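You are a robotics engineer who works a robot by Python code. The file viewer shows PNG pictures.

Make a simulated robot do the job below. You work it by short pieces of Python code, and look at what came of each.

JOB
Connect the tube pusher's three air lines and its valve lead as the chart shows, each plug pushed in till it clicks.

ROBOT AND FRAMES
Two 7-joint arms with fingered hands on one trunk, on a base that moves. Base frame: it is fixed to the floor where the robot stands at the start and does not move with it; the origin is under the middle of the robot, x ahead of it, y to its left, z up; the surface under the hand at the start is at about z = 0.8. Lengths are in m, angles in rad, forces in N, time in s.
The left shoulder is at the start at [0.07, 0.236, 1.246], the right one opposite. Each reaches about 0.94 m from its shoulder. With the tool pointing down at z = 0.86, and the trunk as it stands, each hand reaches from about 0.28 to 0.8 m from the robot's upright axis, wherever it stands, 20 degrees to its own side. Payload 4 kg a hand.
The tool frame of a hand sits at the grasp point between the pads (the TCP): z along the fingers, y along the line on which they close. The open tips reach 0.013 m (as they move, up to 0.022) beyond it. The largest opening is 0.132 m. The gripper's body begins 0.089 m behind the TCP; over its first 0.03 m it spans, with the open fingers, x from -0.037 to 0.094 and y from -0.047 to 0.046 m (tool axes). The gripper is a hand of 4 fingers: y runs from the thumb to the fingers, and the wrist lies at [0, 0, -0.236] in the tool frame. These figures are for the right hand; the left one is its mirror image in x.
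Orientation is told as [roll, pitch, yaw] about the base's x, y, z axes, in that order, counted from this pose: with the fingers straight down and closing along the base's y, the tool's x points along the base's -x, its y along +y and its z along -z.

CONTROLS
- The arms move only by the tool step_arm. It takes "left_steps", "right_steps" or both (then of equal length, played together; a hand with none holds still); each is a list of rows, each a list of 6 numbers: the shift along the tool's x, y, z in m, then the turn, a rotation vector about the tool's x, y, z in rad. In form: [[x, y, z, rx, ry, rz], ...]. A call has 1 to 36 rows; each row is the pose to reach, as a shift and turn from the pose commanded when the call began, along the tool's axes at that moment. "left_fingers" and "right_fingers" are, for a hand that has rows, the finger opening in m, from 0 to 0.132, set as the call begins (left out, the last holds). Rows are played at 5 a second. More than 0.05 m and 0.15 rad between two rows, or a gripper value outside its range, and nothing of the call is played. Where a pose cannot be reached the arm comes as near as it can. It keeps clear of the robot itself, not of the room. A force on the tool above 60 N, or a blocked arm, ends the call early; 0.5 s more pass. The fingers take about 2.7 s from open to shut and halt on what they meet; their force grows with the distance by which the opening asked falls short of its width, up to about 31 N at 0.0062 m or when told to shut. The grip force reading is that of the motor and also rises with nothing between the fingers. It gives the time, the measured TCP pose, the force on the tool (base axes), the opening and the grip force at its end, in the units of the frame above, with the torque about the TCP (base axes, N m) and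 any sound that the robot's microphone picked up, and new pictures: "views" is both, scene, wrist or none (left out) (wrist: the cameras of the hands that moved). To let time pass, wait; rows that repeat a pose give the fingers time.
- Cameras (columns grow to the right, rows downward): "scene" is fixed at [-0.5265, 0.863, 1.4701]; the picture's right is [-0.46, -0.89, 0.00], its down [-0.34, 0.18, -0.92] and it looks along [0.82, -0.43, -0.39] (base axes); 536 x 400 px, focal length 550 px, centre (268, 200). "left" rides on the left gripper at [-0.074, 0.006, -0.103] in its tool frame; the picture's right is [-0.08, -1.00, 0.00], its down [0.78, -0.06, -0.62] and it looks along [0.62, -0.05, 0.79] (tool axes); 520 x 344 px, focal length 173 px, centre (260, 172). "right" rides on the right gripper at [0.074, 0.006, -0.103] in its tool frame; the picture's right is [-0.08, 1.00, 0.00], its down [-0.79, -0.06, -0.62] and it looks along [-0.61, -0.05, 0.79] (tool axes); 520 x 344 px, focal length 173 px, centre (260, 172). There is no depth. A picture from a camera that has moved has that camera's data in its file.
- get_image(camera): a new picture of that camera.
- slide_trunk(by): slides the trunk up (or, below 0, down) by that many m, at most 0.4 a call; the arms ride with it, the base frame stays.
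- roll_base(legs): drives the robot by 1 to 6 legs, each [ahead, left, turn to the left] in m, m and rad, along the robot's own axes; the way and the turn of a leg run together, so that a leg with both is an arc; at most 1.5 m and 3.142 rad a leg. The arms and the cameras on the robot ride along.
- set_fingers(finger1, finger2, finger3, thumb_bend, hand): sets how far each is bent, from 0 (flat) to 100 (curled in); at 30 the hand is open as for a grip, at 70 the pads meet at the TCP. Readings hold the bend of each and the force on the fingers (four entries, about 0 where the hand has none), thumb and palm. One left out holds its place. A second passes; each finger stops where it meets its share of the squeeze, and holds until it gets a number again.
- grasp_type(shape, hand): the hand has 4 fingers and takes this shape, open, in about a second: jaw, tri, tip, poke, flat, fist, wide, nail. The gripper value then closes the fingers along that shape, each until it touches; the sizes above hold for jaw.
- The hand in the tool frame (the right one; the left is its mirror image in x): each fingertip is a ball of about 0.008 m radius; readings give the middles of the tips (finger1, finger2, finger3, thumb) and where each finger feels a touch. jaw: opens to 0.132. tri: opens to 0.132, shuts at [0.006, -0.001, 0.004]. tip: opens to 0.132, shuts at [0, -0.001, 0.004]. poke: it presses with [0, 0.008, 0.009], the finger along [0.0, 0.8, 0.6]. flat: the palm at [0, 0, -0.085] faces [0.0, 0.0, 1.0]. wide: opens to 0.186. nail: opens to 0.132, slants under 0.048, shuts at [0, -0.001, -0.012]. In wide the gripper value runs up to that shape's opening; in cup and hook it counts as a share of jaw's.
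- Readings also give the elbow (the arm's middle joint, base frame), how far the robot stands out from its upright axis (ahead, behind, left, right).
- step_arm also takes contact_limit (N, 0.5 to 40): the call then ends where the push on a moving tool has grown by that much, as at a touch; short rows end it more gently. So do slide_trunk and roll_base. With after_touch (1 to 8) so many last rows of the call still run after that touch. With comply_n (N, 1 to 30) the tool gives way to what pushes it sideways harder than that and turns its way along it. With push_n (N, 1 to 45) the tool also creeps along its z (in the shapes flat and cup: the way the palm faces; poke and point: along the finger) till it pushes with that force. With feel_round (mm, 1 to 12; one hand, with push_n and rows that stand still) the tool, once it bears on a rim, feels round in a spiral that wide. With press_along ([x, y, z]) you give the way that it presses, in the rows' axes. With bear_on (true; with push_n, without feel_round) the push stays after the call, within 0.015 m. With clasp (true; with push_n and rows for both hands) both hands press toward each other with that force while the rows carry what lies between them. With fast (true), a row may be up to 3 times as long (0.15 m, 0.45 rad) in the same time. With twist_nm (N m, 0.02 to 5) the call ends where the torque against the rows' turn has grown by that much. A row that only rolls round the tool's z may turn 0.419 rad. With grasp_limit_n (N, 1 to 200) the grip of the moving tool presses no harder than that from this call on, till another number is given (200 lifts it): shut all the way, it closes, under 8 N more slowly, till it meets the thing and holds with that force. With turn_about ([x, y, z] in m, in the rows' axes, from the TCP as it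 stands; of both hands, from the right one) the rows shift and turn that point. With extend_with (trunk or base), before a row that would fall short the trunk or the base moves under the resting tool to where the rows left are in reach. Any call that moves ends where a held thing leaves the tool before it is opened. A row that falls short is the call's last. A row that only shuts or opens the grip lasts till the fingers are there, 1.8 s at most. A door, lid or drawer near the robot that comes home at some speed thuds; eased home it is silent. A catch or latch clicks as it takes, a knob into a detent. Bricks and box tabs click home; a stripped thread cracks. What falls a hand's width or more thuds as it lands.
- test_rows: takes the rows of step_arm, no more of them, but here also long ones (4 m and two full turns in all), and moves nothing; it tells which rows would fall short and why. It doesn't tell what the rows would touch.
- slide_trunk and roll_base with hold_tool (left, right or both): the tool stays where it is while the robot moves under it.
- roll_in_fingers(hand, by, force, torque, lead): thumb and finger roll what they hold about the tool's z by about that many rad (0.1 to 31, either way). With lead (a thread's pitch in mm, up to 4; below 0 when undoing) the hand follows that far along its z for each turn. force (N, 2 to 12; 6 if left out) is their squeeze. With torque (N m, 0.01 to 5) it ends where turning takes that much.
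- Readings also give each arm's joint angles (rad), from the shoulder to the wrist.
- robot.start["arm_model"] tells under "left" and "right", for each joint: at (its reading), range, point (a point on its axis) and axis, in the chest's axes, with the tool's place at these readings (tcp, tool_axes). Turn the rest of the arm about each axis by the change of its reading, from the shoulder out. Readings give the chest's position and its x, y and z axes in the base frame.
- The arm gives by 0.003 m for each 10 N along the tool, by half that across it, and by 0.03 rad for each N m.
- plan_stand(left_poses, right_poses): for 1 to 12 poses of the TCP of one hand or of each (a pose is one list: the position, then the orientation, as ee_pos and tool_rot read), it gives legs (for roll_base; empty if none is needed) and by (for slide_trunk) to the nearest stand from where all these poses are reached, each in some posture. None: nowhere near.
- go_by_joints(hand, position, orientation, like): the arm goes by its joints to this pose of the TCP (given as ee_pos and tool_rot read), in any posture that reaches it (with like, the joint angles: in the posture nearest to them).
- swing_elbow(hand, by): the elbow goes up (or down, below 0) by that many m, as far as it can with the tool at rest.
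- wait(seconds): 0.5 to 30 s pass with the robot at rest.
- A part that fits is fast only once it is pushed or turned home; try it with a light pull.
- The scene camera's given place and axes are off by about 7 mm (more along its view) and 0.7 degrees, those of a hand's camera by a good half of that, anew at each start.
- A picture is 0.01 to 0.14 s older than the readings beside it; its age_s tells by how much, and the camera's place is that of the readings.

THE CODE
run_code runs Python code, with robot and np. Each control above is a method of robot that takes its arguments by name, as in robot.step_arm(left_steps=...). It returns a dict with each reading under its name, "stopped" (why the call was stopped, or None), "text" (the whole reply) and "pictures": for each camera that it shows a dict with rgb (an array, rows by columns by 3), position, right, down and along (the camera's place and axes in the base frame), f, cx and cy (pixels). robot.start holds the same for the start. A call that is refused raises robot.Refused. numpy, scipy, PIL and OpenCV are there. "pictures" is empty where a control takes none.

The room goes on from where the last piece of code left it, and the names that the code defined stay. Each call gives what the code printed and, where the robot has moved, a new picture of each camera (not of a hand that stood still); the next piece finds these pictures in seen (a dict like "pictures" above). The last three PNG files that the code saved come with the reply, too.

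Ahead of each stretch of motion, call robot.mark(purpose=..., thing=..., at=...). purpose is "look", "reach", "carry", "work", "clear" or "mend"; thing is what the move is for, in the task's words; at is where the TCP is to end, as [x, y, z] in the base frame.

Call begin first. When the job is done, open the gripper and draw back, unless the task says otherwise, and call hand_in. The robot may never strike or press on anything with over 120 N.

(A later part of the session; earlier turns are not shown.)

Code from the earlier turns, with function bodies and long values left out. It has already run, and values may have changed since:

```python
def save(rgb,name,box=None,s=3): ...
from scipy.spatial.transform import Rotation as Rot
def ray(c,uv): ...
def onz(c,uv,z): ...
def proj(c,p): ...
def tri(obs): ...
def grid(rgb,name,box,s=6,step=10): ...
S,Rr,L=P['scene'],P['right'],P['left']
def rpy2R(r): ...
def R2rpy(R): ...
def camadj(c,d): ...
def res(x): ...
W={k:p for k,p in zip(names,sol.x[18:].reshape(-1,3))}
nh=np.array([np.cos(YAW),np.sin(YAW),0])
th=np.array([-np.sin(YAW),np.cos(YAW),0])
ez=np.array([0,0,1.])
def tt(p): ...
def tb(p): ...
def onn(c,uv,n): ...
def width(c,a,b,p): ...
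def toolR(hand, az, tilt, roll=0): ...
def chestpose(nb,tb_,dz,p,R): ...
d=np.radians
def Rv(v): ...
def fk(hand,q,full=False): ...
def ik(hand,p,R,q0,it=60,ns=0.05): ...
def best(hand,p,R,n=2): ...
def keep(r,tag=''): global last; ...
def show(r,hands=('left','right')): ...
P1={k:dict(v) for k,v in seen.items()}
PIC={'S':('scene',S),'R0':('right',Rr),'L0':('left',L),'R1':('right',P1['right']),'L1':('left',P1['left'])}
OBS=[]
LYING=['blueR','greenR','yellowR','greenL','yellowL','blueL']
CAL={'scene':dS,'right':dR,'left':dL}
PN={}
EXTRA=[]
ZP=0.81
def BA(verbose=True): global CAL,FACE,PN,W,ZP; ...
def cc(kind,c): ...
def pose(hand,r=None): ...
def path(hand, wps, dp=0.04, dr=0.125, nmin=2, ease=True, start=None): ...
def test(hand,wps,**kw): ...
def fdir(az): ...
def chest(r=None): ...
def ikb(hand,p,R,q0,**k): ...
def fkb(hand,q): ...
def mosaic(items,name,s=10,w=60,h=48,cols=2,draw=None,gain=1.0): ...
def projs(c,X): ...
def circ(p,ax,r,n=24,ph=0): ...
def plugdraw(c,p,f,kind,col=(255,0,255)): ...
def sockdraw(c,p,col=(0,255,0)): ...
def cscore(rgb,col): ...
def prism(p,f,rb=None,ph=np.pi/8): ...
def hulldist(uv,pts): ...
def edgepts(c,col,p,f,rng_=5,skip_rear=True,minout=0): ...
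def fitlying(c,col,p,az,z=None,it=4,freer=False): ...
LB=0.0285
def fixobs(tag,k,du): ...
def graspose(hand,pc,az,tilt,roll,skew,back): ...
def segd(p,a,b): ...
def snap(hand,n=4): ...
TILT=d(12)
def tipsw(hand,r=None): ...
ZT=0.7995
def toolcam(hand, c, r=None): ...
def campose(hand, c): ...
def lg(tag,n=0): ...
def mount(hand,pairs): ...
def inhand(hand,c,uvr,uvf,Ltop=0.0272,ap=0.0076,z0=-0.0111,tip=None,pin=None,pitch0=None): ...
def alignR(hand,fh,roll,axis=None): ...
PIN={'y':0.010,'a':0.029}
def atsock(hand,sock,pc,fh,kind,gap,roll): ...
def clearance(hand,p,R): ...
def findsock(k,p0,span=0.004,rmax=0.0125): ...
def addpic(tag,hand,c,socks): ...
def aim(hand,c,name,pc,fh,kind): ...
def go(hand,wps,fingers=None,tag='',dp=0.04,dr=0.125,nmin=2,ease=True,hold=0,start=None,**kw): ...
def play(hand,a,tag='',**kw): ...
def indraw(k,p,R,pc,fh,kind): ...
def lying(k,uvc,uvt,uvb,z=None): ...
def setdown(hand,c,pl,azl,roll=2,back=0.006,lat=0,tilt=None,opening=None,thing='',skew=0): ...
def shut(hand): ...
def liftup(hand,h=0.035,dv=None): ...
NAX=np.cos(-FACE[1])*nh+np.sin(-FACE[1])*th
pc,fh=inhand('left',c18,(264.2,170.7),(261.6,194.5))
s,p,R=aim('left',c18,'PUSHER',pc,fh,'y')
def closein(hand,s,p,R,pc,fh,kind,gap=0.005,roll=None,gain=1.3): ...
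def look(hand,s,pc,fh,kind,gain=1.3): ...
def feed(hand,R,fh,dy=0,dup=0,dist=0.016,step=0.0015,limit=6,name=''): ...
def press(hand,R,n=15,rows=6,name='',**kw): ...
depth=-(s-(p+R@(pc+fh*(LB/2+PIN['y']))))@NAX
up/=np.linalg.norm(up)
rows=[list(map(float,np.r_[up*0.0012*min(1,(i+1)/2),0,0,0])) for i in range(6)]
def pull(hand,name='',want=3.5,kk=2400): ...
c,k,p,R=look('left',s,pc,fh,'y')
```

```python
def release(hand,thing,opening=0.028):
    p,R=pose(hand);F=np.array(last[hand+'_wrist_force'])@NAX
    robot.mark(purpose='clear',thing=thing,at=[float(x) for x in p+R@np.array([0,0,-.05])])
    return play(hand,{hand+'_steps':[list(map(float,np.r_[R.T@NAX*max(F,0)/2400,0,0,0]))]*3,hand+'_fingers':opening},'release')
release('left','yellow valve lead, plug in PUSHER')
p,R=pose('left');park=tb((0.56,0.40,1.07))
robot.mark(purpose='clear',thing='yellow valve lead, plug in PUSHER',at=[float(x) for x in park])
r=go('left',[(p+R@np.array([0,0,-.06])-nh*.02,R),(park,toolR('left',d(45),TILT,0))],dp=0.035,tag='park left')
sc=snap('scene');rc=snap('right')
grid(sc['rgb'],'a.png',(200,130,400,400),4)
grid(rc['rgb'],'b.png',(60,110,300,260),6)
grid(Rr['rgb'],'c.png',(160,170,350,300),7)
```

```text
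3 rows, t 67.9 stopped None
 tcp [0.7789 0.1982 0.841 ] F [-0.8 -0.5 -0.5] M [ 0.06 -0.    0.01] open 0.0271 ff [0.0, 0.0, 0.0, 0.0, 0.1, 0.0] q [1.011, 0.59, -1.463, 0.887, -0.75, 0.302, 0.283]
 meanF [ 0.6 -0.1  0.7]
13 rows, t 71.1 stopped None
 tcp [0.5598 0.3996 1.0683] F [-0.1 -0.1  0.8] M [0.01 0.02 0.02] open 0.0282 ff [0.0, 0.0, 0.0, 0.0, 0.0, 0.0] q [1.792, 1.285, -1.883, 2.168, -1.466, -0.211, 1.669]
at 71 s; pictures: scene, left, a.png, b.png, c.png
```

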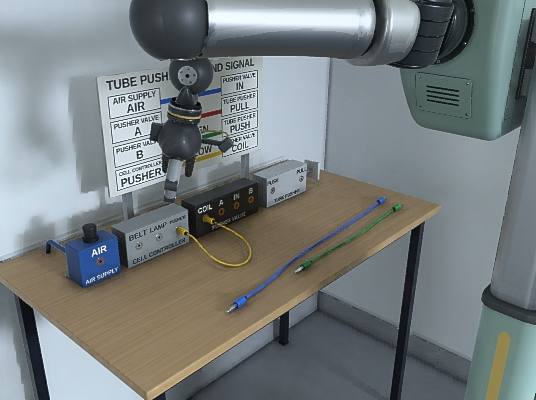

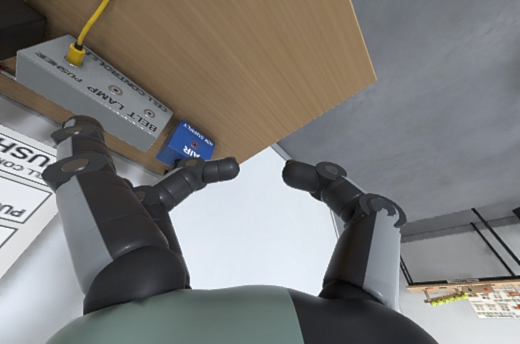

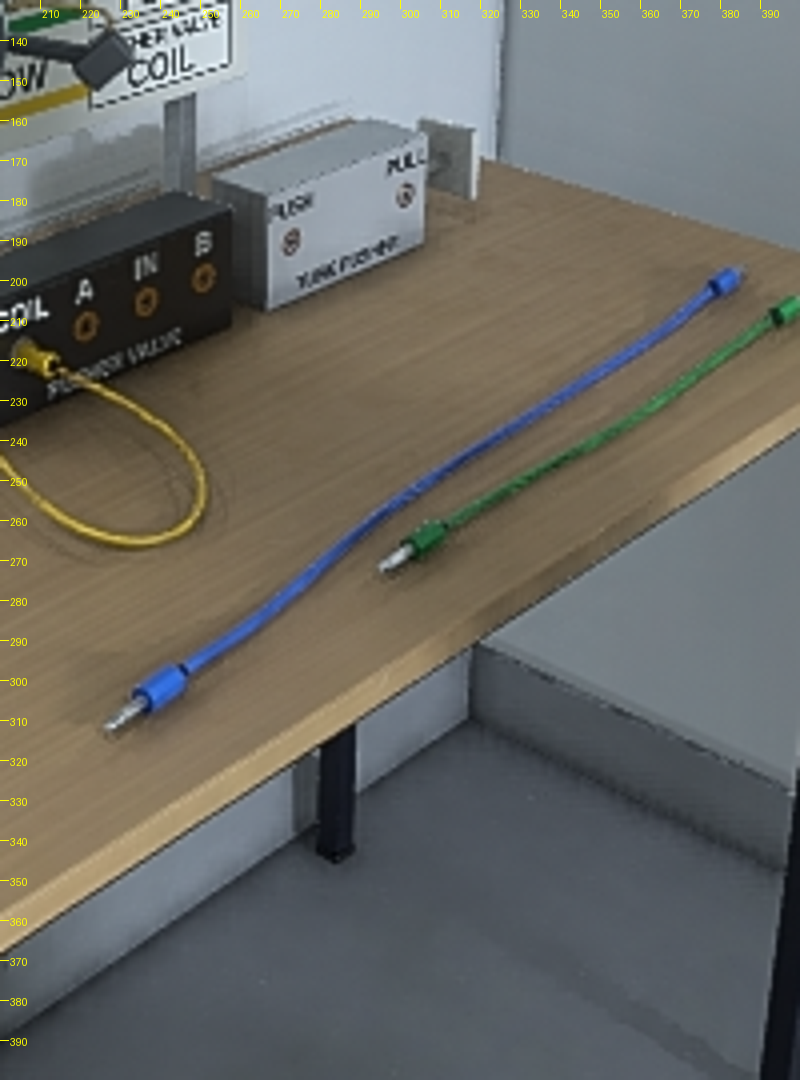

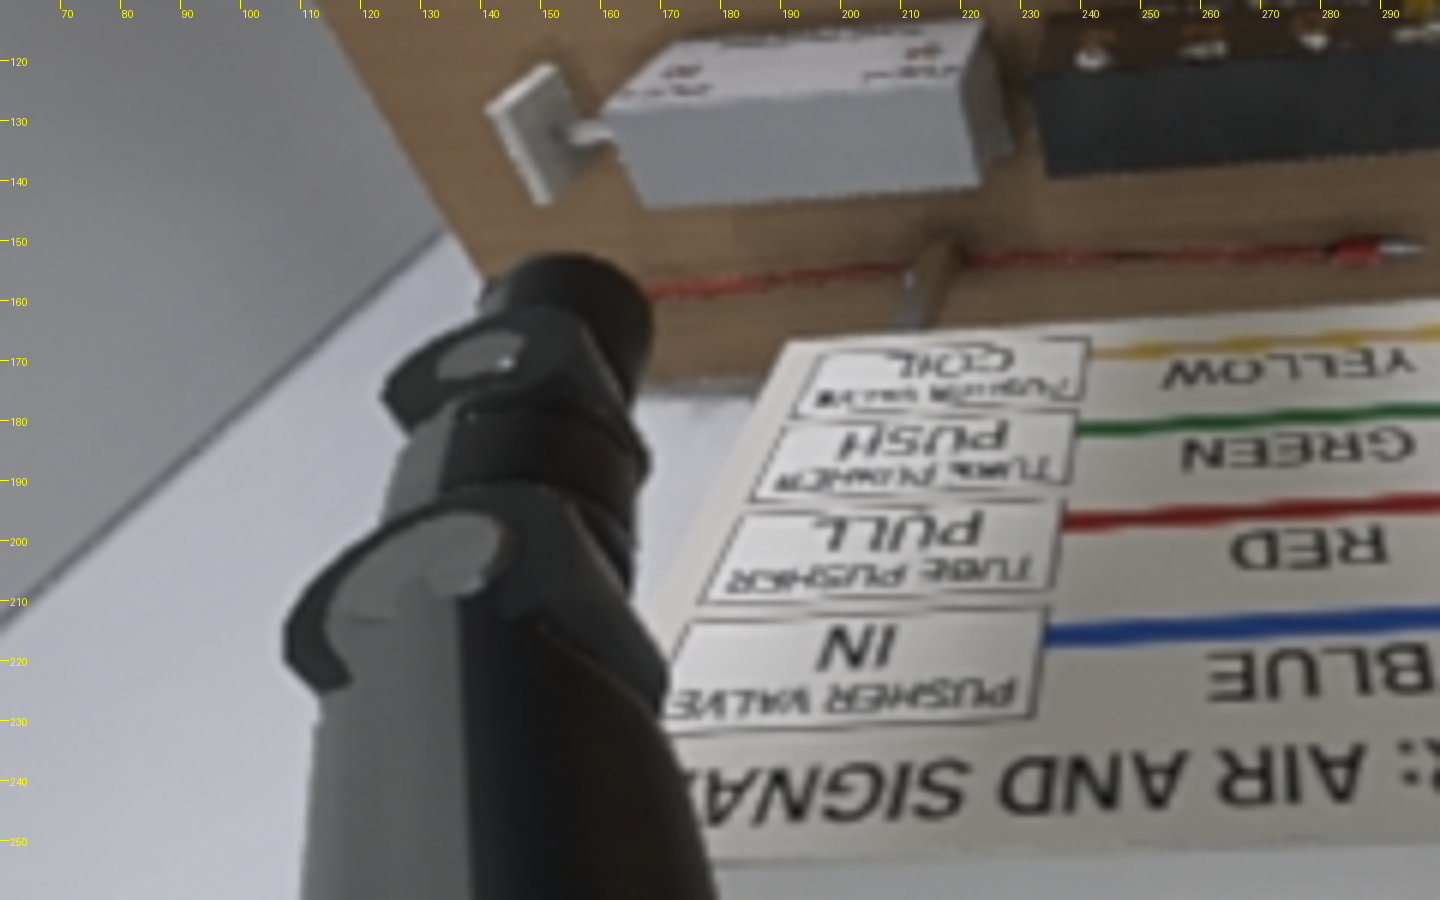

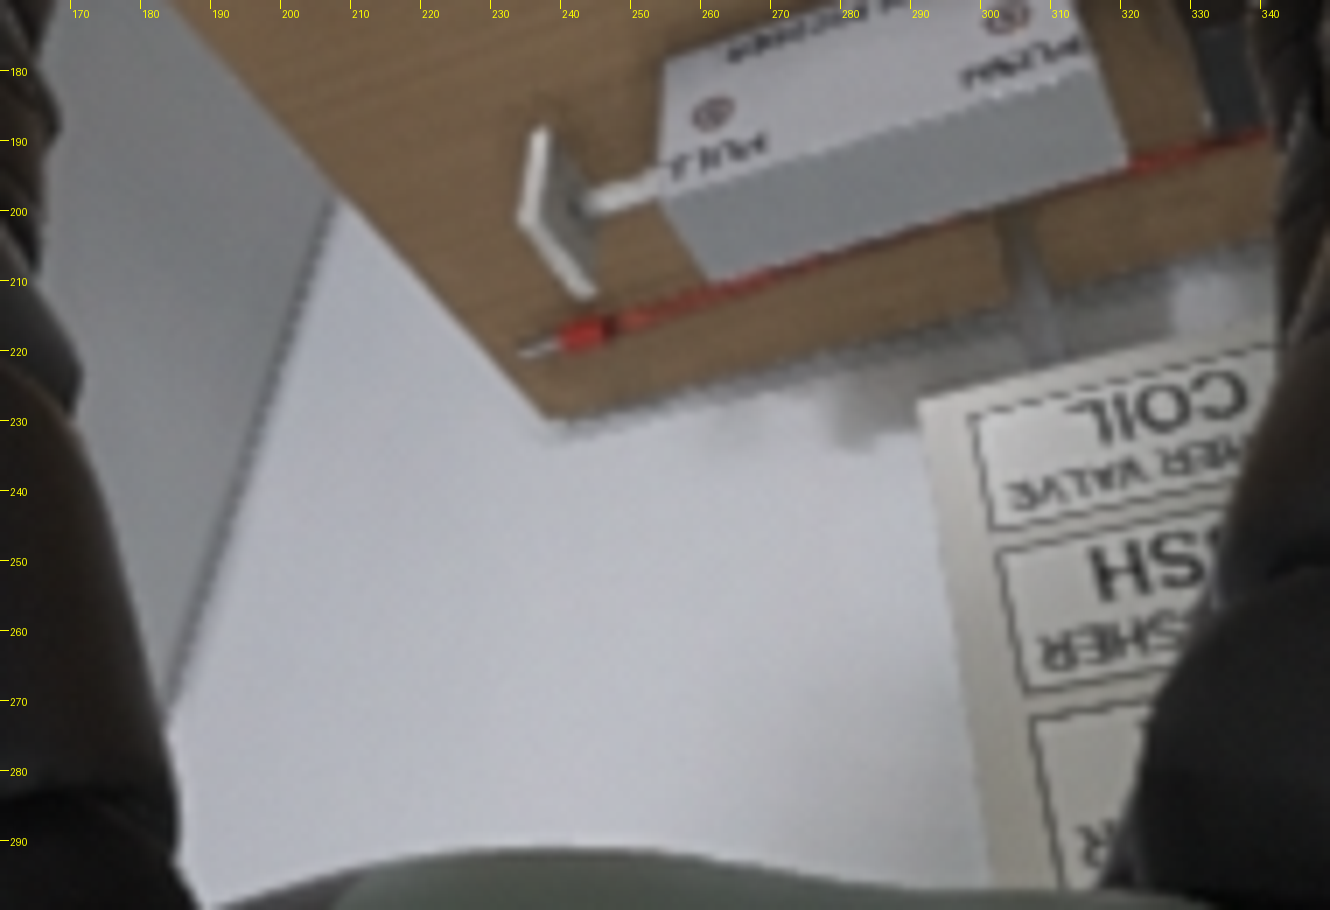

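```python
Sc=cc('scene',sc);kr=cc('right',rc);kr0=camadj(Rr,CAL['right']+PN['R0']);kr1=camadj(P1['right'],CAL['right']+PN['R1'])
def vline(obs):
    A=np.zeros((2,2));b=np.zeros(2)
    for k,uv in obs:
        o,dd=ray(k,uv);u=dd[:2]/np.linalg.norm(dd[:2]);M=np.eye(2)-np.outer(u,u);A+=M;b+=M@o[:2]
    return tt(np.r_[np.linalg.solve(A,b),0])
print('corner',vline([(Sc,(325.5,140)),(Sc,(324.7,165)),(kr0,(208,199)),(kr0,(184.5,270)),(kr,(134.5,148.5)),(kr,(62,213.5))]))
print('floor back',[tt(onz(Sc,uv,0)) for uv in [(317.5,309.5),(290,326),(250,353.5),(205,386)]])
print('floor right',[tt(onz(Sc,uv,0)) for uv in [(360,330),(395,346.5)]])
print('table back',[tt(onz(kr0,uv,ZT)) for uv in [(238.3,230.2),(270,221.5),(300,213.5)]],tt(onz(kr,(175,172.3),ZT)))
zp=ZT+.0073
print('redR',[tt(onz(kr0,uv,zp)) for uv in [(233.8,220.7),(240,218.7),(246.5,216.8),(260,212.7)]])
print('redL',[tt(onz(kr1,uv,zp)) for uv in [(304.7,175.2),(295.5,175.4),(287,175.6)]],[tt(onz(kr,uv,zp)) for uv in [(297.7,151.2),(290,151.5),(282.7,151.9)]])
print('hose',[tt(onz(kr1,uv,ZT+.004)) for uv in [(168,181),(200,177.7),(214,176.8),(250,175.8)]])
print('post',[tt(onz(kr1,uv,ZT)) for uv in [(205.5,170),(211.5,169.5)]],[tt(onz(kr,uv,ZT)) for uv in [(214.5,150.5),(219.5,150)]],vline([(Sc,(244.7,160)),(kr0,(306,208)),(kr1,(203.5,185))]))
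print('plate',[tt(tri([(Sc,a),(kr0,b),(kr,c_)])[0]) for a,b,c_ in [((319,162.3),(234,201),(141,128.5)),((319,180),(237,188.3),(150.5,120.5)),((305,159.3),(244,212.5),(149.5,144))]])
print('box',tt(tri([(kr0,(261.5,210)),(kr,(167.5,144.7))])[0]),tt(tri([(kr0,(321,193.7)),(kr,(223,140.7)),(kr1,(212.7,168.7))])[0]))
print('chart',tt(tri([(Sc,(262,149)),(kr0,(291,227.3)),(kr,(191,166.7)),(kr1,(173,200))])[0]))
```

```text
corner [ 1.0648 -0.7937  0.    ]
floor back [array([ 1.0433, -0.7777,  0.    ]), array([ 1.0562, -0.5927,  0.    ]), array([ 1.0576, -0.3363,  0.    ]), array([ 1.0527, -0.083 ,  0.    ])]
floor right [array([ 0.8111, -0.7794,  0.    ]), array([ 0.6395, -0.7829,  0.    ])]
table back [array([ 1.0465, -0.5243,  0.7995]), array([ 1.0439, -0.3673,  0.7995]), array([ 1.0431, -0.2336,  0.7995])] [ 1.0427 -0.4113  0.7995]
redR [array([ 0.9675, -0.5022,  0.8068]), array([ 0.9659, -0.4716,  0.8068]), array([ 0.9655, -0.4408,  0.8068]), array([ 0.9637, -0.3787,  0.8068])]
redL [array([0.9703, 0.127 , 0.8068]), array([0.9687, 0.0966, 0.8068]), array([0.9673, 0.0685, 0.8068])] [array([0.9701, 0.1279, 0.8068]), array([0.9691, 0.0973, 0.8068]), array([0.9688, 0.0681, 0.8068])]
hose [array([ 0.961 , -0.3406,  0.8035]), array([ 0.9554, -0.2255,  0.8035]), array([ 0.9553, -0.177 ,  0.8035]), array([ 0.9608, -0.055 ,  0.8035])]
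post [array([ 0.9275, -0.1995,  0.7995]), array([ 0.9271, -0.1792,  0.7995])] [array([ 0.9452, -0.2069,  0.7995]), array([ 0.9444, -0.186 ,  0.7995])] [ 0.9456 -0.1955  0.    ]
plate [array([ 0.7991, -0.3954,  0.8777]), array([ 0.7962, -0.3924,  0.8192]), array([ 0.8573, -0.3927,  0.8781])]
box [ 0.8572 -0.3258  0.8908] [ 0.8544 -0.1345  0.8959]
chart [ 0.9264 -0.2548  0.9302]
at 71 s; pictures: none, as the robot has not moved
```

```python
def ikstand(hand,nb,tb_,dz,p,R,q):
    pp,RR=chestpose(nb,tb_,dz,p,R);q,e,a=ik(hand,pp,RR,np.array(q),it=100);pts=fk(hand,q,True)[2]+np.array([nb,tb_,1.246+dz]);return q,e,a,pts
q=np.array(last['right_joint angles'])
for name,st,pp,a_,tl,ro in [('pre0',(.126,0,.15),(.64,-.40,1.08),-90,12,0),('pre1',(.30,-.05,.08),(.88,-.45,.95),-95,12,0),('grasp',(.30,-.05,.08),(.943,-.45,.80),-97,12,2),('l1',(.30,-.05,.08),(.94,-.50,.95),-90,18,0),('l2',(.30,-.05,.08),(.94,-.53,1.1),-70,30,0),('l3',(.30,-.05,.08),(.95,-.53,1.3),-45,45,0),('l4',(.30,-.05,.15),(.95,-.53,1.38),-45,45,0),('back',(.16,-.03,.15),(.70,-.48,1.38),-45,45,0),('mid',(.16,-.03,.15),(.64,-.2,1.1),-50,25,0),('A',(.16,-.03,.15),(.775,.051,.85),0,12,34)]:
    q,e,a,pts=ikstand('right',*st,tb(pp),toolR('right',d(a_),d(tl),d(ro)),q);print(name,np.round(q,2),round(e,4),round(a,3),'elbow',pts[3],'wrist',pts[5])
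test('right',[(tb((.64,-.40,1.08)),toolR('right',d(-90),TILT))])
print(last['stands out'],tt(np.r_[last['robot x, y, heading'][:2],0]))
```

```text
pre0 [ 2.03  0.86 -2.29  1.75 -1.32  0.08  2.38] 0.0 0.0 elbow [ 0.421  -0.4841  1.4863] wrist [ 0.6399 -0.3509  1.3111]
pre1 [ 1.78  0.69 -2.2   1.37 -1.26  0.1   2.31] 0.0 0.0 elbow [ 0.6467 -0.4895  1.3679] wrist [ 0.8842 -0.401   1.1811]
grasp [ 1.31  0.38 -2.02  0.58 -1.11  0.1   2.02] 0.0 0.0 elbow [ 0.6846 -0.3897  1.229 ] wrist [ 0.9409 -0.4002  1.031 ]
l1 [ 1.68  0.55 -2.2   0.96 -1.28  0.11  2.01] 0.0 0.0 elbow [ 0.676  -0.4457  1.3425] wrist [ 0.9399 -0.427   1.1747]
l2 [ 2.05  0.65 -2.32  1.34 -1.37 -0.04  1.81] 0.0 0.0 elbow [ 0.6317 -0.4806  1.4423] wrist [ 0.8995 -0.419   1.3046]
l3 [ 2.47  0.76 -2.32  1.58 -1.4  -0.17  1.41] 0.0 0.0 elbow [ 0.5481 -0.511   1.5218] wrist [ 0.8318 -0.4119  1.4671]
l4 [ 2.48  0.75 -2.32  1.57 -1.4  -0.15  1.4 ] 0.0 0.0 elbow [ 0.5464 -0.5081  1.5967] wrist [ 0.8318 -0.4119  1.5471]
back [ 2.78  0.84 -2.44  2.03 -1.45 -0.08  1.66] 0.019 0.061 elbow [ 0.3351 -0.512   1.6193] wrist [ 0.5846 -0.358   1.5473]
mid [ 2.13  0.21 -2.26  2.11 -1.22  0.    2.61] 0.0 0.0 elbow [ 0.5285 -0.3162  1.5622] wrist [ 0.5757 -0.1236  1.3142]
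A [ 1.08  0.18 -1.69  0.99 -0.57  0.01  0.75] 0.0 0.0 elbow [ 0.5302 -0.3     1.2293] wrist [ 0.7259 -0.0783  1.0416]
15 every row is in reach
right fingertips at the last pose, as now bent (base frame): [[0.8, -0.116, 1.069], [0.808, -0.138, 1.074], [0.815, -0.159, 1.079], [0.667, -0.188, 1.075]]
[0.596, 0.288, 0.637, 0.301] [0.126  0.0011 0.    ]
at 71 s; pictures: scene
```

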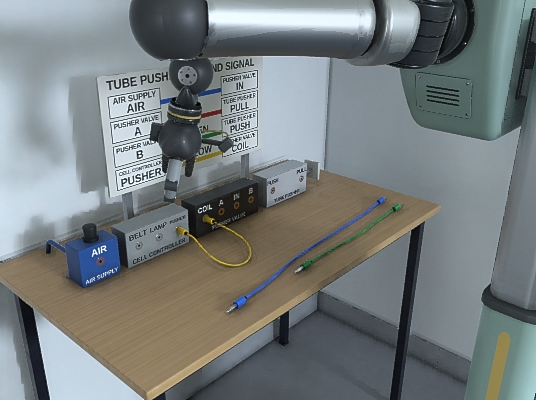

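```python
kl0=camadj(L,CAL['left']+PN['L0'])
for z in (0.2,0.3):print('column foot',[onz(kl0,(u/3,v/3),z) for u,v in [(890,487),(990,490)]],'base corners',[onz(kl0,(u/3,v/3),z) for u,v in [(815,450),(1072,400)]])
def ont(c,uv,t):
    o,dd=ray(c,uv);return o+dd*(t-o@th)/(dd@th)
for t in (-0.1,0.0,0.1):print('t',t,'chest front',tt(ont(Sc,(400,68),t)),tt(ont(Sc,(415,112),t)),'column front',tt(ont(Sc,(483,298),t)),tt(ont(Sc,(470,398),t)))
pR=tb((0.9657,-0.456,ZT+.0073))
robot.mark(purpose='reach',thing='red air line, plug behind the pusher',at=[float(x) for x in pR])
r=go('right',[(tb((.655,-.39,1.06)),toolR('right',d(-92),TILT))],tag='pre red0',fingers=0.132)
c20=snap('right')
r=keep(robot.grasp_type(shape='nail',hand='right'),'nail R');print(r['right_fingertips'])
save(c20['rgb'],'a.png',None,3)
```

```text
column foot [array([-0.1126,  0.0873,  0.2   ]), array([-0.1023, -0.1472,  0.2   ])] base corners [array([-0.0276,  0.2732,  0.2   ]), array([ 0.1332, -0.2426,  0.2   ])]
column foot [array([-0.0456,  0.1174,  0.3   ]), array([-0.0363, -0.0936,  0.3   ])] base corners [array([0.0309, 0.2847, 0.3   ]), array([ 0.1756, -0.1794,  0.3   ])]
t -0.1 chest front [ 0.3854 -0.1     1.2694] [ 0.3381 -0.1     1.1807] column front [ 0.1232 -0.1     0.7994] [ 0.1083 -0.1     0.5242]
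t 0.0 chest front [ 0.3316 -0.      1.2879] [0.2886 0.     1.2072] column front [0.0933 0.     0.8608] [0.0798 0.     0.6108]
t 0.1 chest front [0.2778 0.1    1.3063] [0.2391 0.1    1.2338] column front [0.0635 0.1    0.9222] [0.0513 0.1    0.6973]
15 rows, t 75.2 stopped None
 tcp [ 0.6566 -0.3928  1.0593] F [-0.7  0.2 -0.4] M [-0.01 -0.01  0.02] open 0.1316 ff [0.1, 0.0, 0.1, 0.0, 0.1, 0.0] q [2.014, 0.764, -2.363, 1.689, -1.229, 0.119, 2.428]
[[0.0233, 0.0991, -0.0086], [-0.0002, 0.0738, 0.0048], [-0.0226, 0.0997, -0.0095], [0.0004, -0.0759, 0.0038]]
at 76 s; pictures: scene, right, a.png
```

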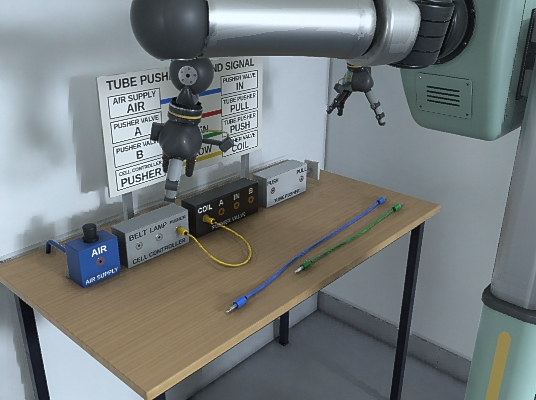

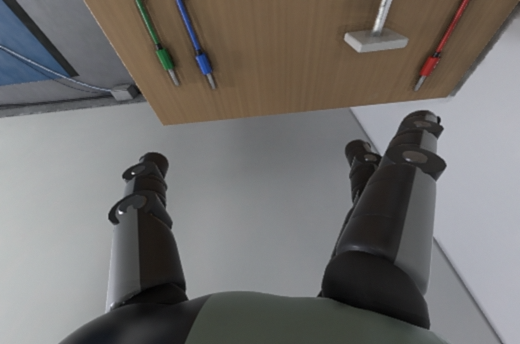

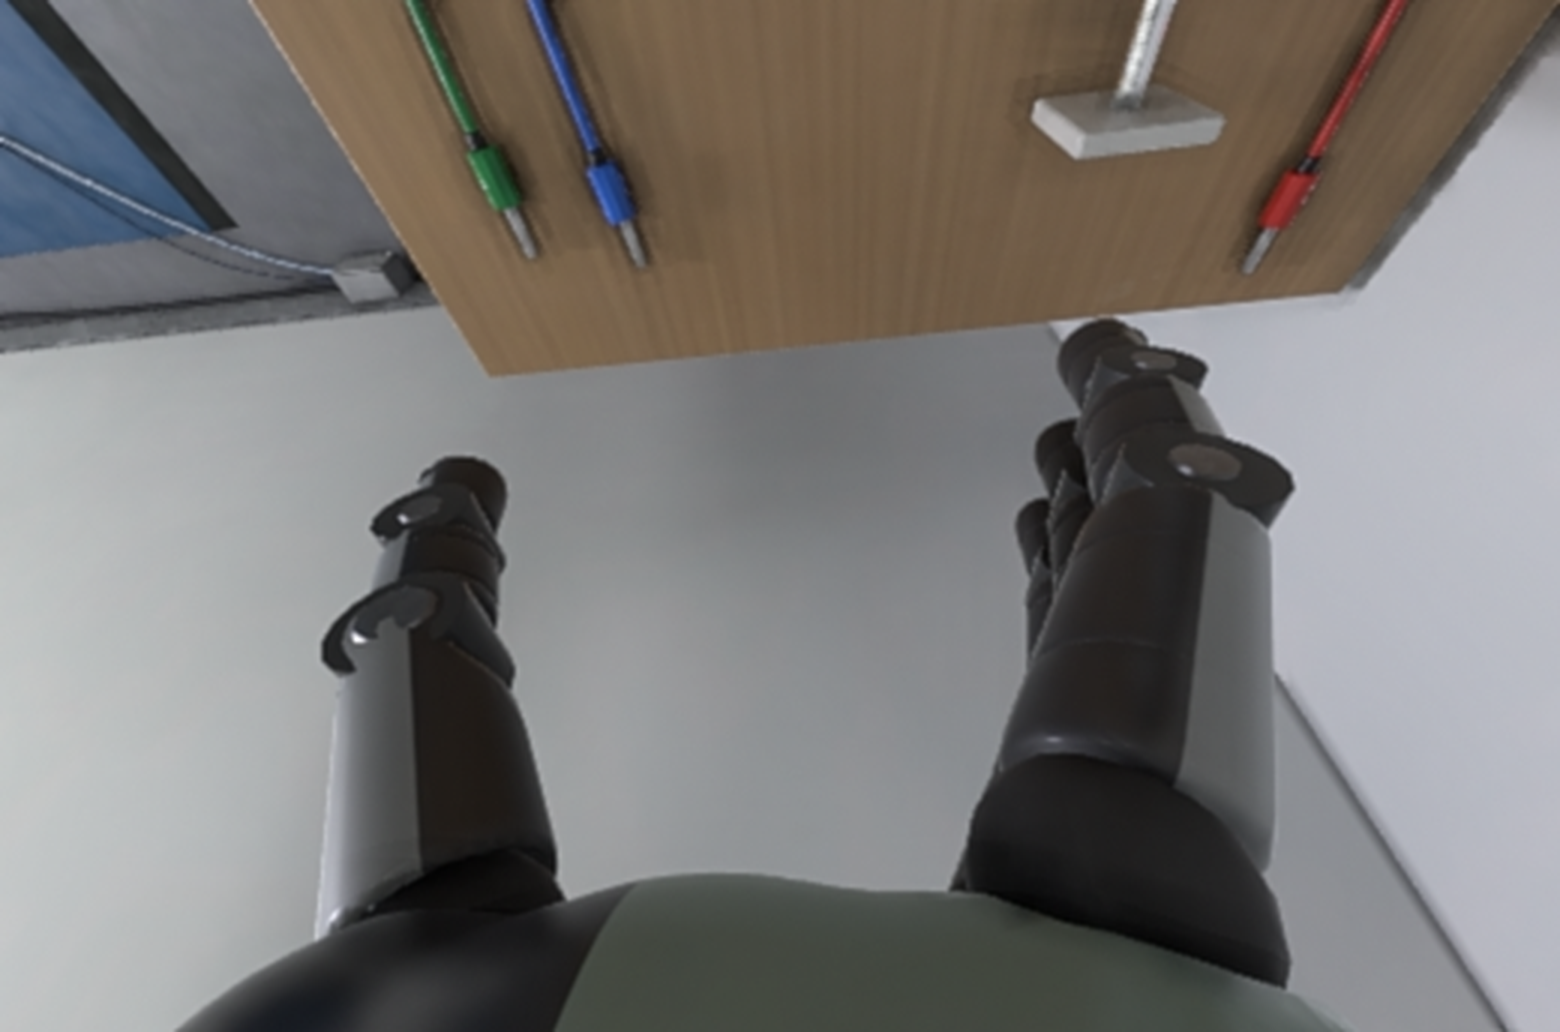

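```python
PIC['R20']=('right',c20);W['redR']=pR.copy();W['cornerBR']=tb((1.045,-.524,ZT));LYING.append('redR')
for tag,k,uv in [('R20','cornerFR',(163.5,125.5)),('R20','cornerBR',(447.7,97)),('R20','greenR',(165.3,59)),('R20','blueR',(203.7,64.3)),('R20','redR',(428.7,67)),('R0','redR',(243.3,217.7)),('R0','cornerBR',(238.3,230.2))]:OBS.append((tag,k,uv,.45))
EXTRA[0]=lambda X,nf,sl,zs,zp,cal:(zp-0.0074-ZT)/0.0008
BA()
NAX=np.cos(-FACE[1])*nh+np.sin(-FACE[1])*th
r=keep(robot.roll_base(legs=[[0.185,-0.069,0.0]]),'roll in');show(r)
if r['stopped'] is None:
    r=keep(robot.slide_trunk(by=-0.08),'trunk down');show(r)
c21=snap('right');save(c21['rgb'],'a.png',None,3)
```

```text
cost 38.709692952563884 n 78
scene [-0.0037  0.0009  0.0002 -0.0072  0.0208 -0.0042] [0.0039 0.0039 0.0032 0.0029 0.0029 0.0025]
right [ 0.0036  0.0035  0.0038 -0.0024 -0.0019 -0.0031] [0.001  0.0015 0.0009 0.0032 0.0017 0.0017]
left [-0.0006  0.0023  0.001   0.0052 -0.0082 -0.0026] [0.0005 0.0007 0.0006 0.0016 0.0015 0.0014]
face [0.7944 0.0063 0.8495] zp 0.8076853407436199 [0.0006 0.002  0.0008 0.0007]
A [0.7947 0.052  0.8495]; AIR [0.7971 0.4284 0.8496]; B [ 0.794  -0.0647  0.8496]; BELT [0.7964 0.323  0.8493]; COIL [0.7952 0.1097 0.8496]; IN [ 0.7943 -0.0063  0.8495]; LAMP [0.7961 0.2632 0.8495]; PULL [ 0.7926 -0.2951  0.8495]; PUSH [ 0.7935 -0.1596  0.8496]; PUSHER [0.7956 0.203  0.8493]; blueL [0.4952 0.2892 0.8076]; blueR [ 0.5653 -0.4038  0.808 ]; cornerBR [ 1.0422 -0.5207  0.7994]; cornerFR [ 0.424  -0.5187  0.7992]; greenL [0.4946 0.063  0.8074]; greenR [ 0.5029 -0.3895  0.808 ]; redR [ 0.9587 -0.4518  0.8077]; yellowL [0.6947 0.4068 0.808 ]; yellowR [0.5935 0.0043 0.8078]; 
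[('S', 'yellowL', [-1.1, -0.2])]
t 78.4 stopped None base [0.3088, 0.0382, 0.348] chest [0.3168, 0.0405, 1.3939]
left tcp [0.746  0.329  1.0685] rot [0.003, 0.202, -2.008] F [ 0.8881  0.1059 -0.5   ] M [0.0101 0.0282 0.02  ] open 0.0282 grip 0.1 q [1.791, 1.283, -1.881, 2.166, -1.47, -0.209, 1.667]
right tcp [ 0.8461 -0.4597  1.0564] rot [-0.001, -0.213, -1.25] F [-0.869 -0.644 -0.4  ] M [ 0.0215 -0.029   0.02  ] open 0.1316 grip 0.0 q [2.012, 0.763, -2.363, 1.688, -1.229, 0.119, 2.428]
t 80.0 stopped None base [0.3087, 0.0382, 0.348] chest [0.3147, 0.0384, 1.3169]
left tcp [0.743  0.3304 0.9893] rot [0.004, 0.204, -2.006] F [ 0.2676 -0.7337  0.    ] M [-0.0094  0.0034  0.02  ] open 0.0282 grip 0.1 q [1.785, 1.283, -1.883, 2.162, -1.463, -0.215, 1.665]
right tcp [ 0.8426 -0.4593  0.9783] rot [0.001, -0.213, -1.252] F [-0.1088 -0.5985  0.7   ] M [-0.0101 -0.0282  0.03  ] open 0.1316 grip 0.1 q [2.007, 0.763, -2.363, 1.684, -1.223, 0.115, 2.426]
at 80 s; pictures: scene, right, left, a.png
```

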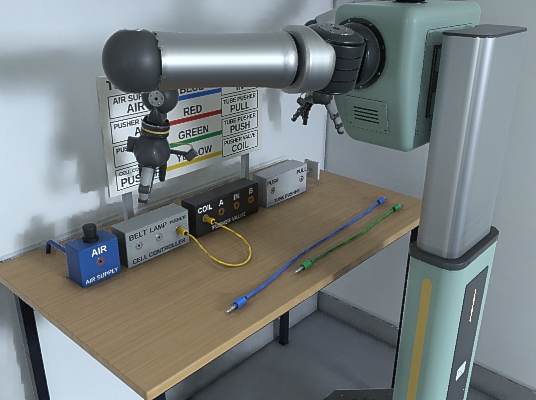

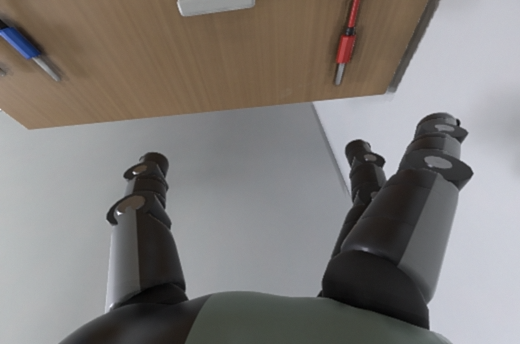

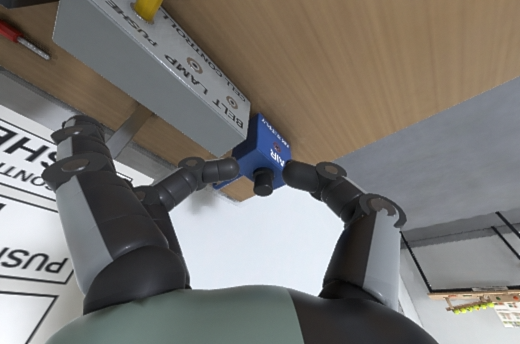

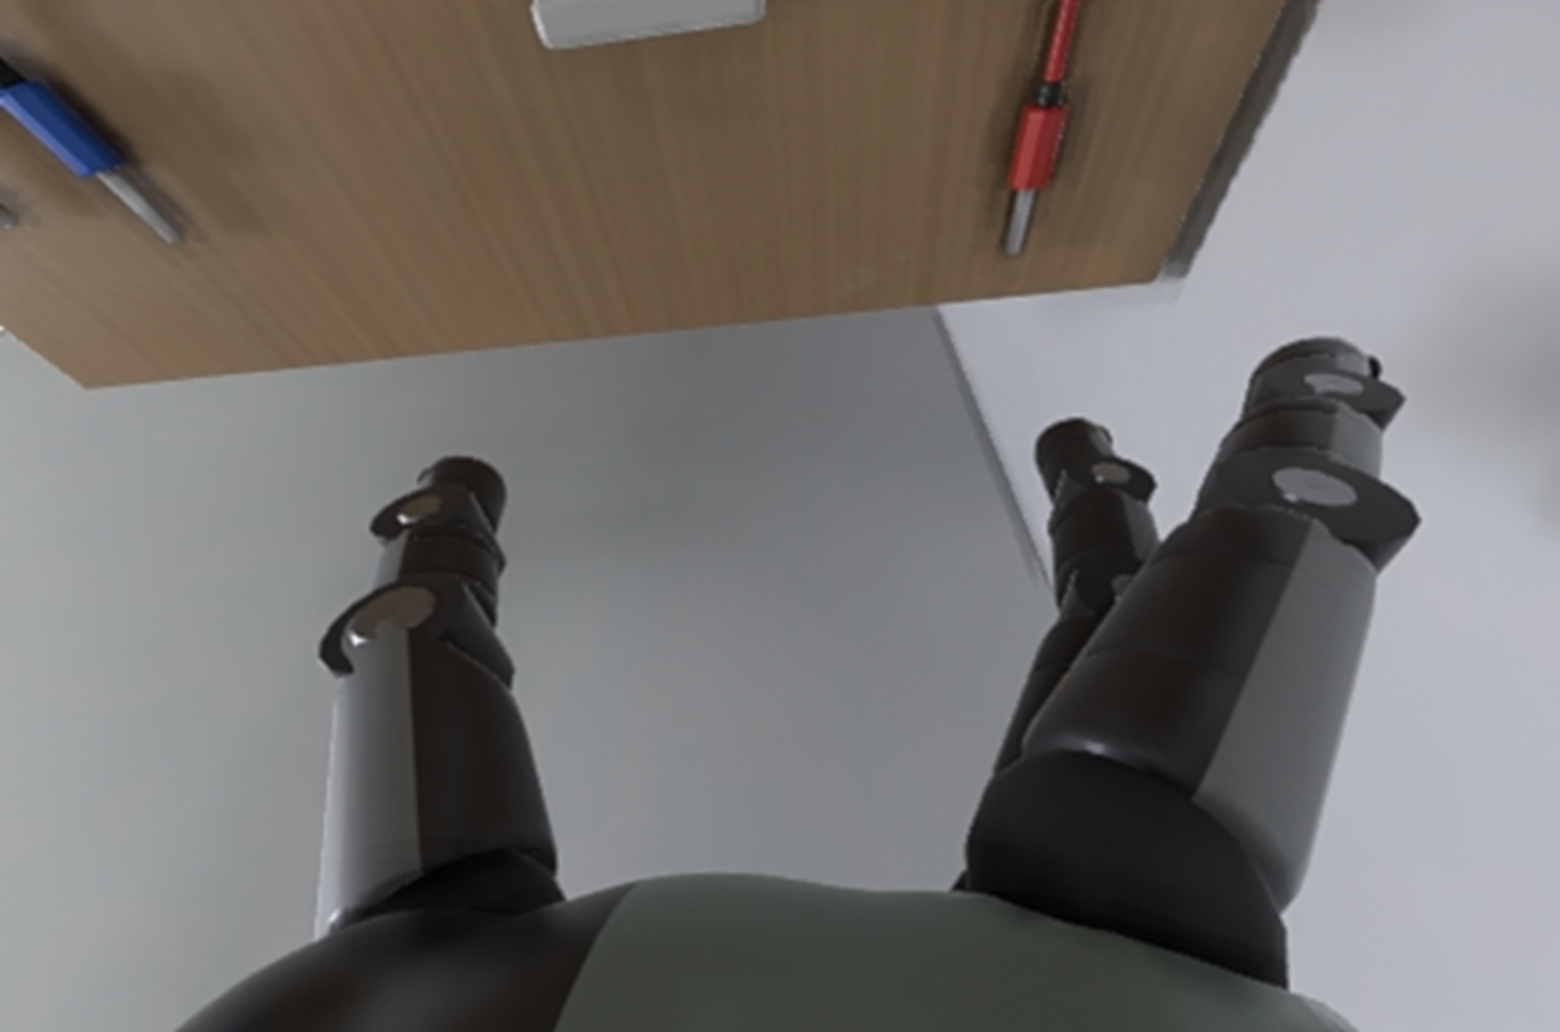

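```python
PIC['R21']=('right',c21)
for tag,k,uv in [('R21','cornerFR',(28.7,129.3)),('R21','cornerBR',(385.3,93.7)),('R21','blueR',(20,43)),('R21','redR',(346,49))]:OBS.append((tag,k,uv,.45))
BA()
def kp(tag): return camadj(PIC[tag][1],CAL[PIC[tag][0]]+PN[tag])
Sc=kp('S')
ob=[(Sc,(325.5,140)),(Sc,(324.7,165)),(kp('R0'),(208,199)),(kp('R0'),(184.5,270)),(kp('R20'),(350,108.5)),(kp('R20'),(430,229)),(kp('R20'),(498,339)),(kp('R21'),(312.7,102.7)),(kp('R21'),(347,190))]
print('corner',vline(ob),vline(ob[2:]),vline(ob[:2]+ob[4:]))
a_=lying(kp('R21'),(346,49),(338,85),(350.3,28.5),ZT+.0075)
pr,ar,pts=fitlying(kp('R21'),'red',W['redR'],d(-89))
print('pin tip',tt(onz(kp('R21'),(338,85.3),ZP)),tt(onz(kp('R20'),(415.3,91.7),ZP)))
mosaic([(c21,(345,58),plugdraw(kp('R21'),W['redR'],fdir(ar),'a'))],'a.png',12,70,80,1,gain=1.3)
```

```text
cost 40.886421775734966 n 82
scene [-0.0032  0.0007  0.0003 -0.0073  0.0204 -0.0045] [0.0039 0.0039 0.0031 0.0029 0.0029 0.0025]
right [ 0.0034  0.0031  0.0038 -0.0031 -0.0012 -0.0033] [0.0009 0.0012 0.0008 0.0026 0.0014 0.0015]
left [-0.0006  0.0023  0.001   0.0051 -0.0078 -0.0029] [0.0005 0.0007 0.0006 0.0015 0.0014 0.0013]
face [0.7945 0.0059 0.8495] zp 0.8076804450169173 [0.0005 0.0019 0.0008 0.0007]
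A [0.7947 0.0521 0.8494]; AIR [0.797  0.4285 0.8496]; B [ 0.794  -0.0646  0.8496]; BELT [0.7963 0.3231 0.8493]; COIL [0.7952 0.1097 0.8496]; IN [ 0.7943 -0.0062  0.8494]; LAMP [0.7961 0.2634 0.8495]; PULL [ 0.7928 -0.295   0.8495]; PUSH [ 0.7936 -0.1595  0.8495]; PUSHER [0.7956 0.2032 0.8493]; blueL [0.4951 0.2891 0.8076]; blueR [ 0.5656 -0.4033  0.8081]; cornerBR [ 1.0365 -0.5176  0.8052]; cornerFR [ 0.4243 -0.5191  0.7991]; greenL [0.4946 0.0629 0.8074]; greenR [ 0.5031 -0.3895  0.808 ]; redR [ 0.959  -0.4513  0.8077]; yellowL [0.6946 0.4068 0.808 ]; yellowR [0.5935 0.0042 0.8077]; 
[('S', 'yellowL', [-1.1, -0.2])]
corner [ 1.0491 -0.7753  0.    ] [ 1.0498 -0.7756  0.    ] [ 1.0484 -0.7741  0.    ]
plug [ 0.9594 -0.4514  0.807 ] az -88.7 len 0.0651
fit [ 0.9579 -0.4503  0.8077] az -89.9 r 0.0081 rms 0.33 69
pin tip [ 0.96   -0.4961  0.8077] [ 0.9609 -0.4962  0.8077]
tile 0 origin 310 18 at 0 0 scale 12
at 80 s; pictures: a.png
```

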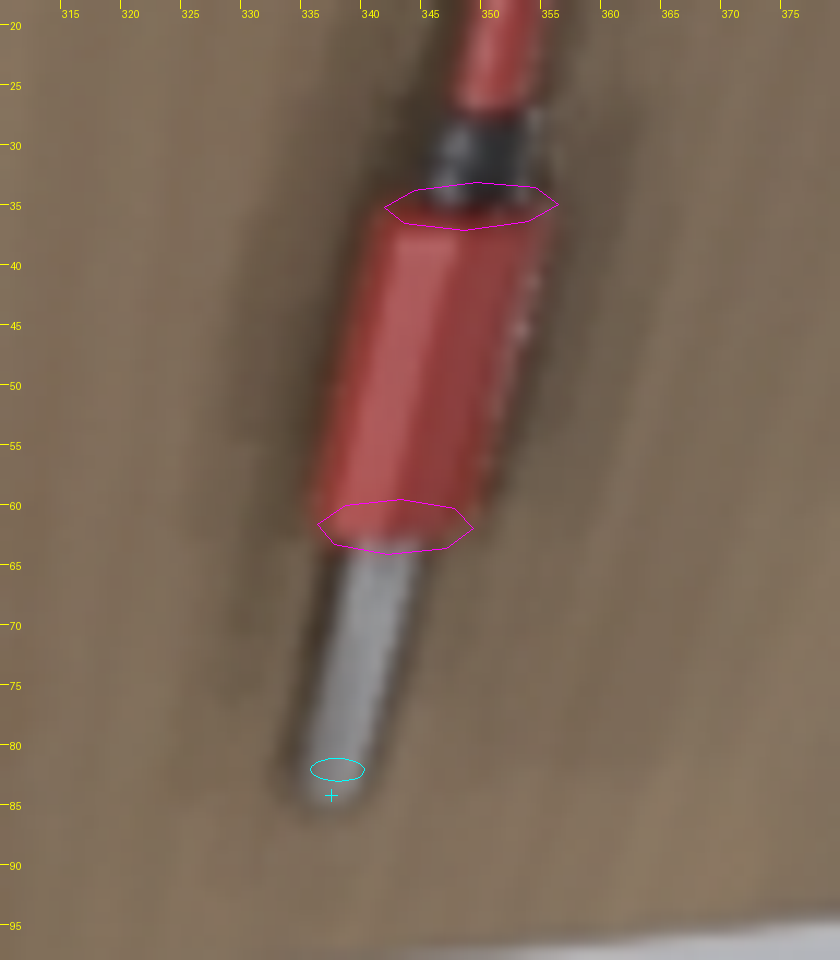

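```python
PIN['a']=0.030;ar=d(-88.7)
Rg=toolR('right',d(-92),TILT,d(2));pg=tb((0.930,-0.4475,0.845))
wps=[(tb((0.915,-0.45,0.90)),Rg),(pg,Rg)]
rows=path('right',wps,dp=0.025);tr=robot.test_rows(right_steps=rows+path('right',[(pg-ez*.048,Rg)])[-1:]);print(tr['text'])
if 'fall short' not in tr['text']:
    robot.mark(purpose='reach',thing='red air line, plug behind the pusher',at=[float(x) for x in pg-ez*.035])
    r=go('right',wps,dp=0.025,fingers=0.078,tag='pre red',contact_limit=None) if False else go('right',wps,dp=0.025,fingers=0.078,tag='pre red')
    print(r['right_fingertips'],r['right_bend']);print([tt(t) for t in tipsw('right')])
    c22=snap('right');k22=cc('right',c22)
    mosaic([(c22,(300,140),plugdraw(k22,W['redR'],fdir(ar),'a')+[(projs(k22,circ(t,k22['along'],.008)),(0,255,0)) for t in tipsw('right')])],'a.png',5,300,150,1,gain=1.4)
```

```text
every row is in reach
right fingertips at the last pose, as now bent (base frame): [[1.116, -0.053, 0.807], [1.098, -0.086, 0.794], [1.129, -0.096, 0.816], [0.955, -0.131, 0.79]]
9 rows, t 82.1 stopped None
 tcp [ 0.9301 -0.4479  0.8426] F [0.2 0.6 0.5] M [ 0.   -0.02  0.  ] open 0.077 ff [0.1, 0.0, 0.0, 0.1, 0.0, 0.0] q [1.574, 0.534, -2.217, 1.115, -1.086, 0.084, 2.246]
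[[0.0226, 0.1021, -0.0124], [0.0, 0.0461, 0.0046], [-0.0235, 0.1033, -0.013], [0.0001, -0.0495, 0.0028]] [1.0, 47.0, 1.0, 47.0]
[array([ 1.0327, -0.4264,  0.8535]), array([ 0.9763, -0.4503,  0.8397]), array([ 1.0321, -0.4714,  0.8637]), array([ 0.8808, -0.4468,  0.8381])]
tile 0 origin 150 65 at 0 0 scale 5
at 82 s; pictures: scene, right, a.png
```

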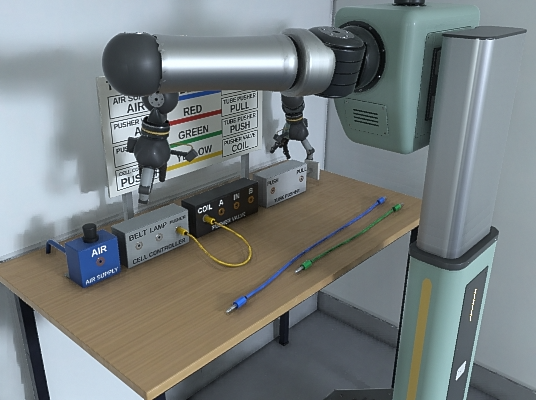

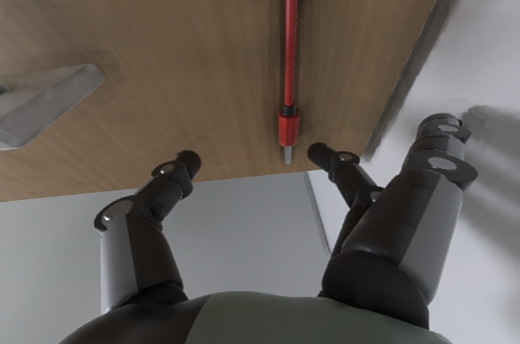

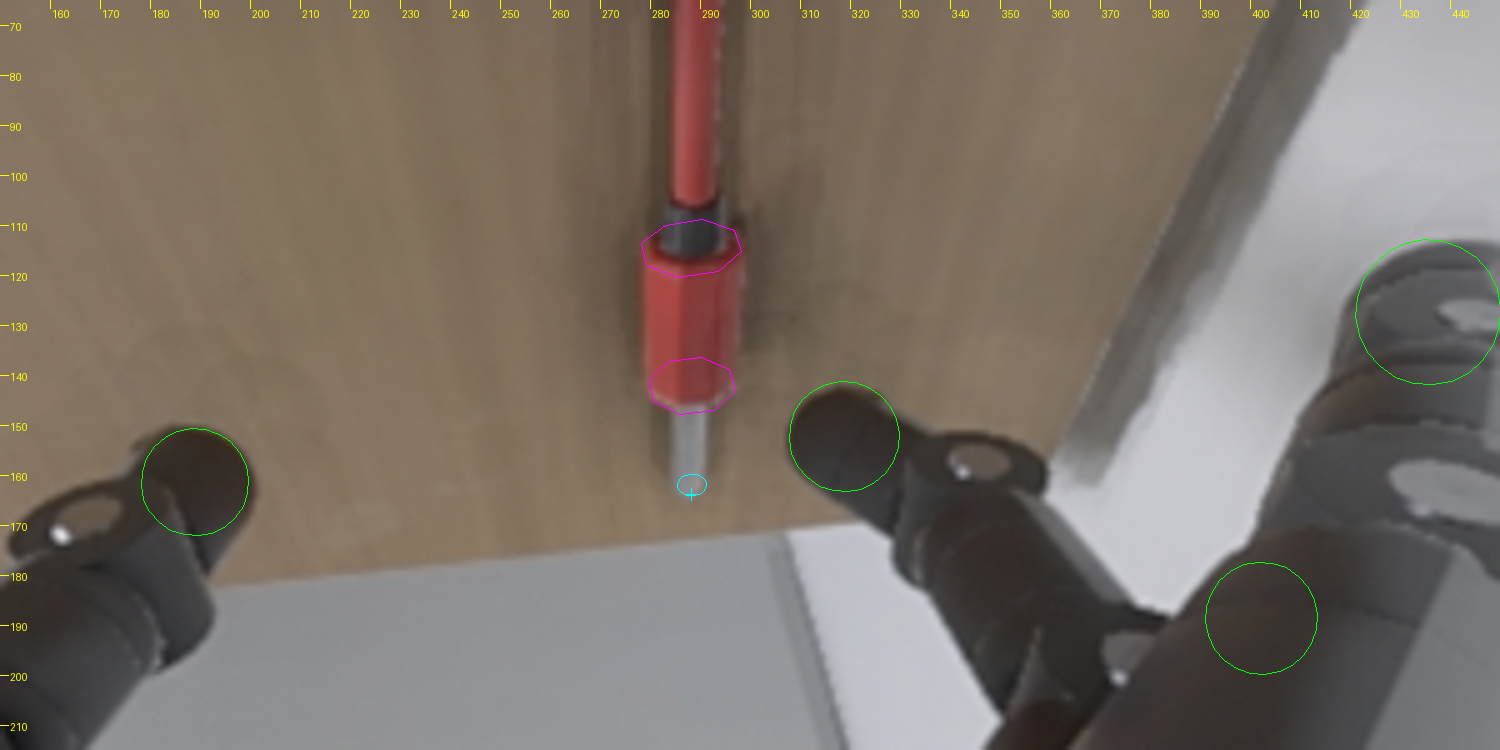

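```python
p,R=campose('right',c22);f2=np.array([0,0.046,0.0046])
Rr_=toolR('right',d(-92),TILT,d(-1.5))
a=tb((0.979,-0.444,ZT+0.0125))-Rr_@f2
rows=path('right',[(a+ez*0.004,Rr_)],dp=0.012,start=(p,R))
def row(p,R,pt,Rt): return list(map(float,np.r_[R.T@(pt-p),Rot.from_matrix(R.T@Rt).as_rotvec()]))
rows+=[row(p,R,a-nh*x,Rr_) for x in (0.001,0.005,0.011,0.017,0.023,0.027,0.028)]
robot.mark(purpose='work',thing='red air line, plug raked clear of the wall',at=[float(x) for x in a-nh*.028])
r=play('right',dict(right_steps=rows),'rake',contact_limit=6)
print([tt(t) for t in tipsw('right')])
c23=snap('right');k23=cc('right',c23)
mosaic([(c23,(300,150))],'a.png',10,110,90,1,gain=1.4)
```

```text
11 rows, t 85.1 stopped None
 tcp [ 0.9053 -0.4415  0.8177] F [ 0.5  0.3 -0.2] M [0. 0. 0.] open 0.0775 ff [0.0, 0.2, 0.0, 0.0, 0.0, 0.1] q [1.517, 0.527, -2.199, 1.105, -1.1, 0.089, 2.248]
[array([ 1.0084, -0.4207,  0.8229]), array([ 0.9525, -0.4442,  0.812 ]), array([ 1.0082, -0.4658,  0.8329]), array([ 0.8558, -0.4401,  0.8161])]
tile 0 origin 245 105 at 0 0 scale 10
at 85 s; pictures: scene, right, a.png
```

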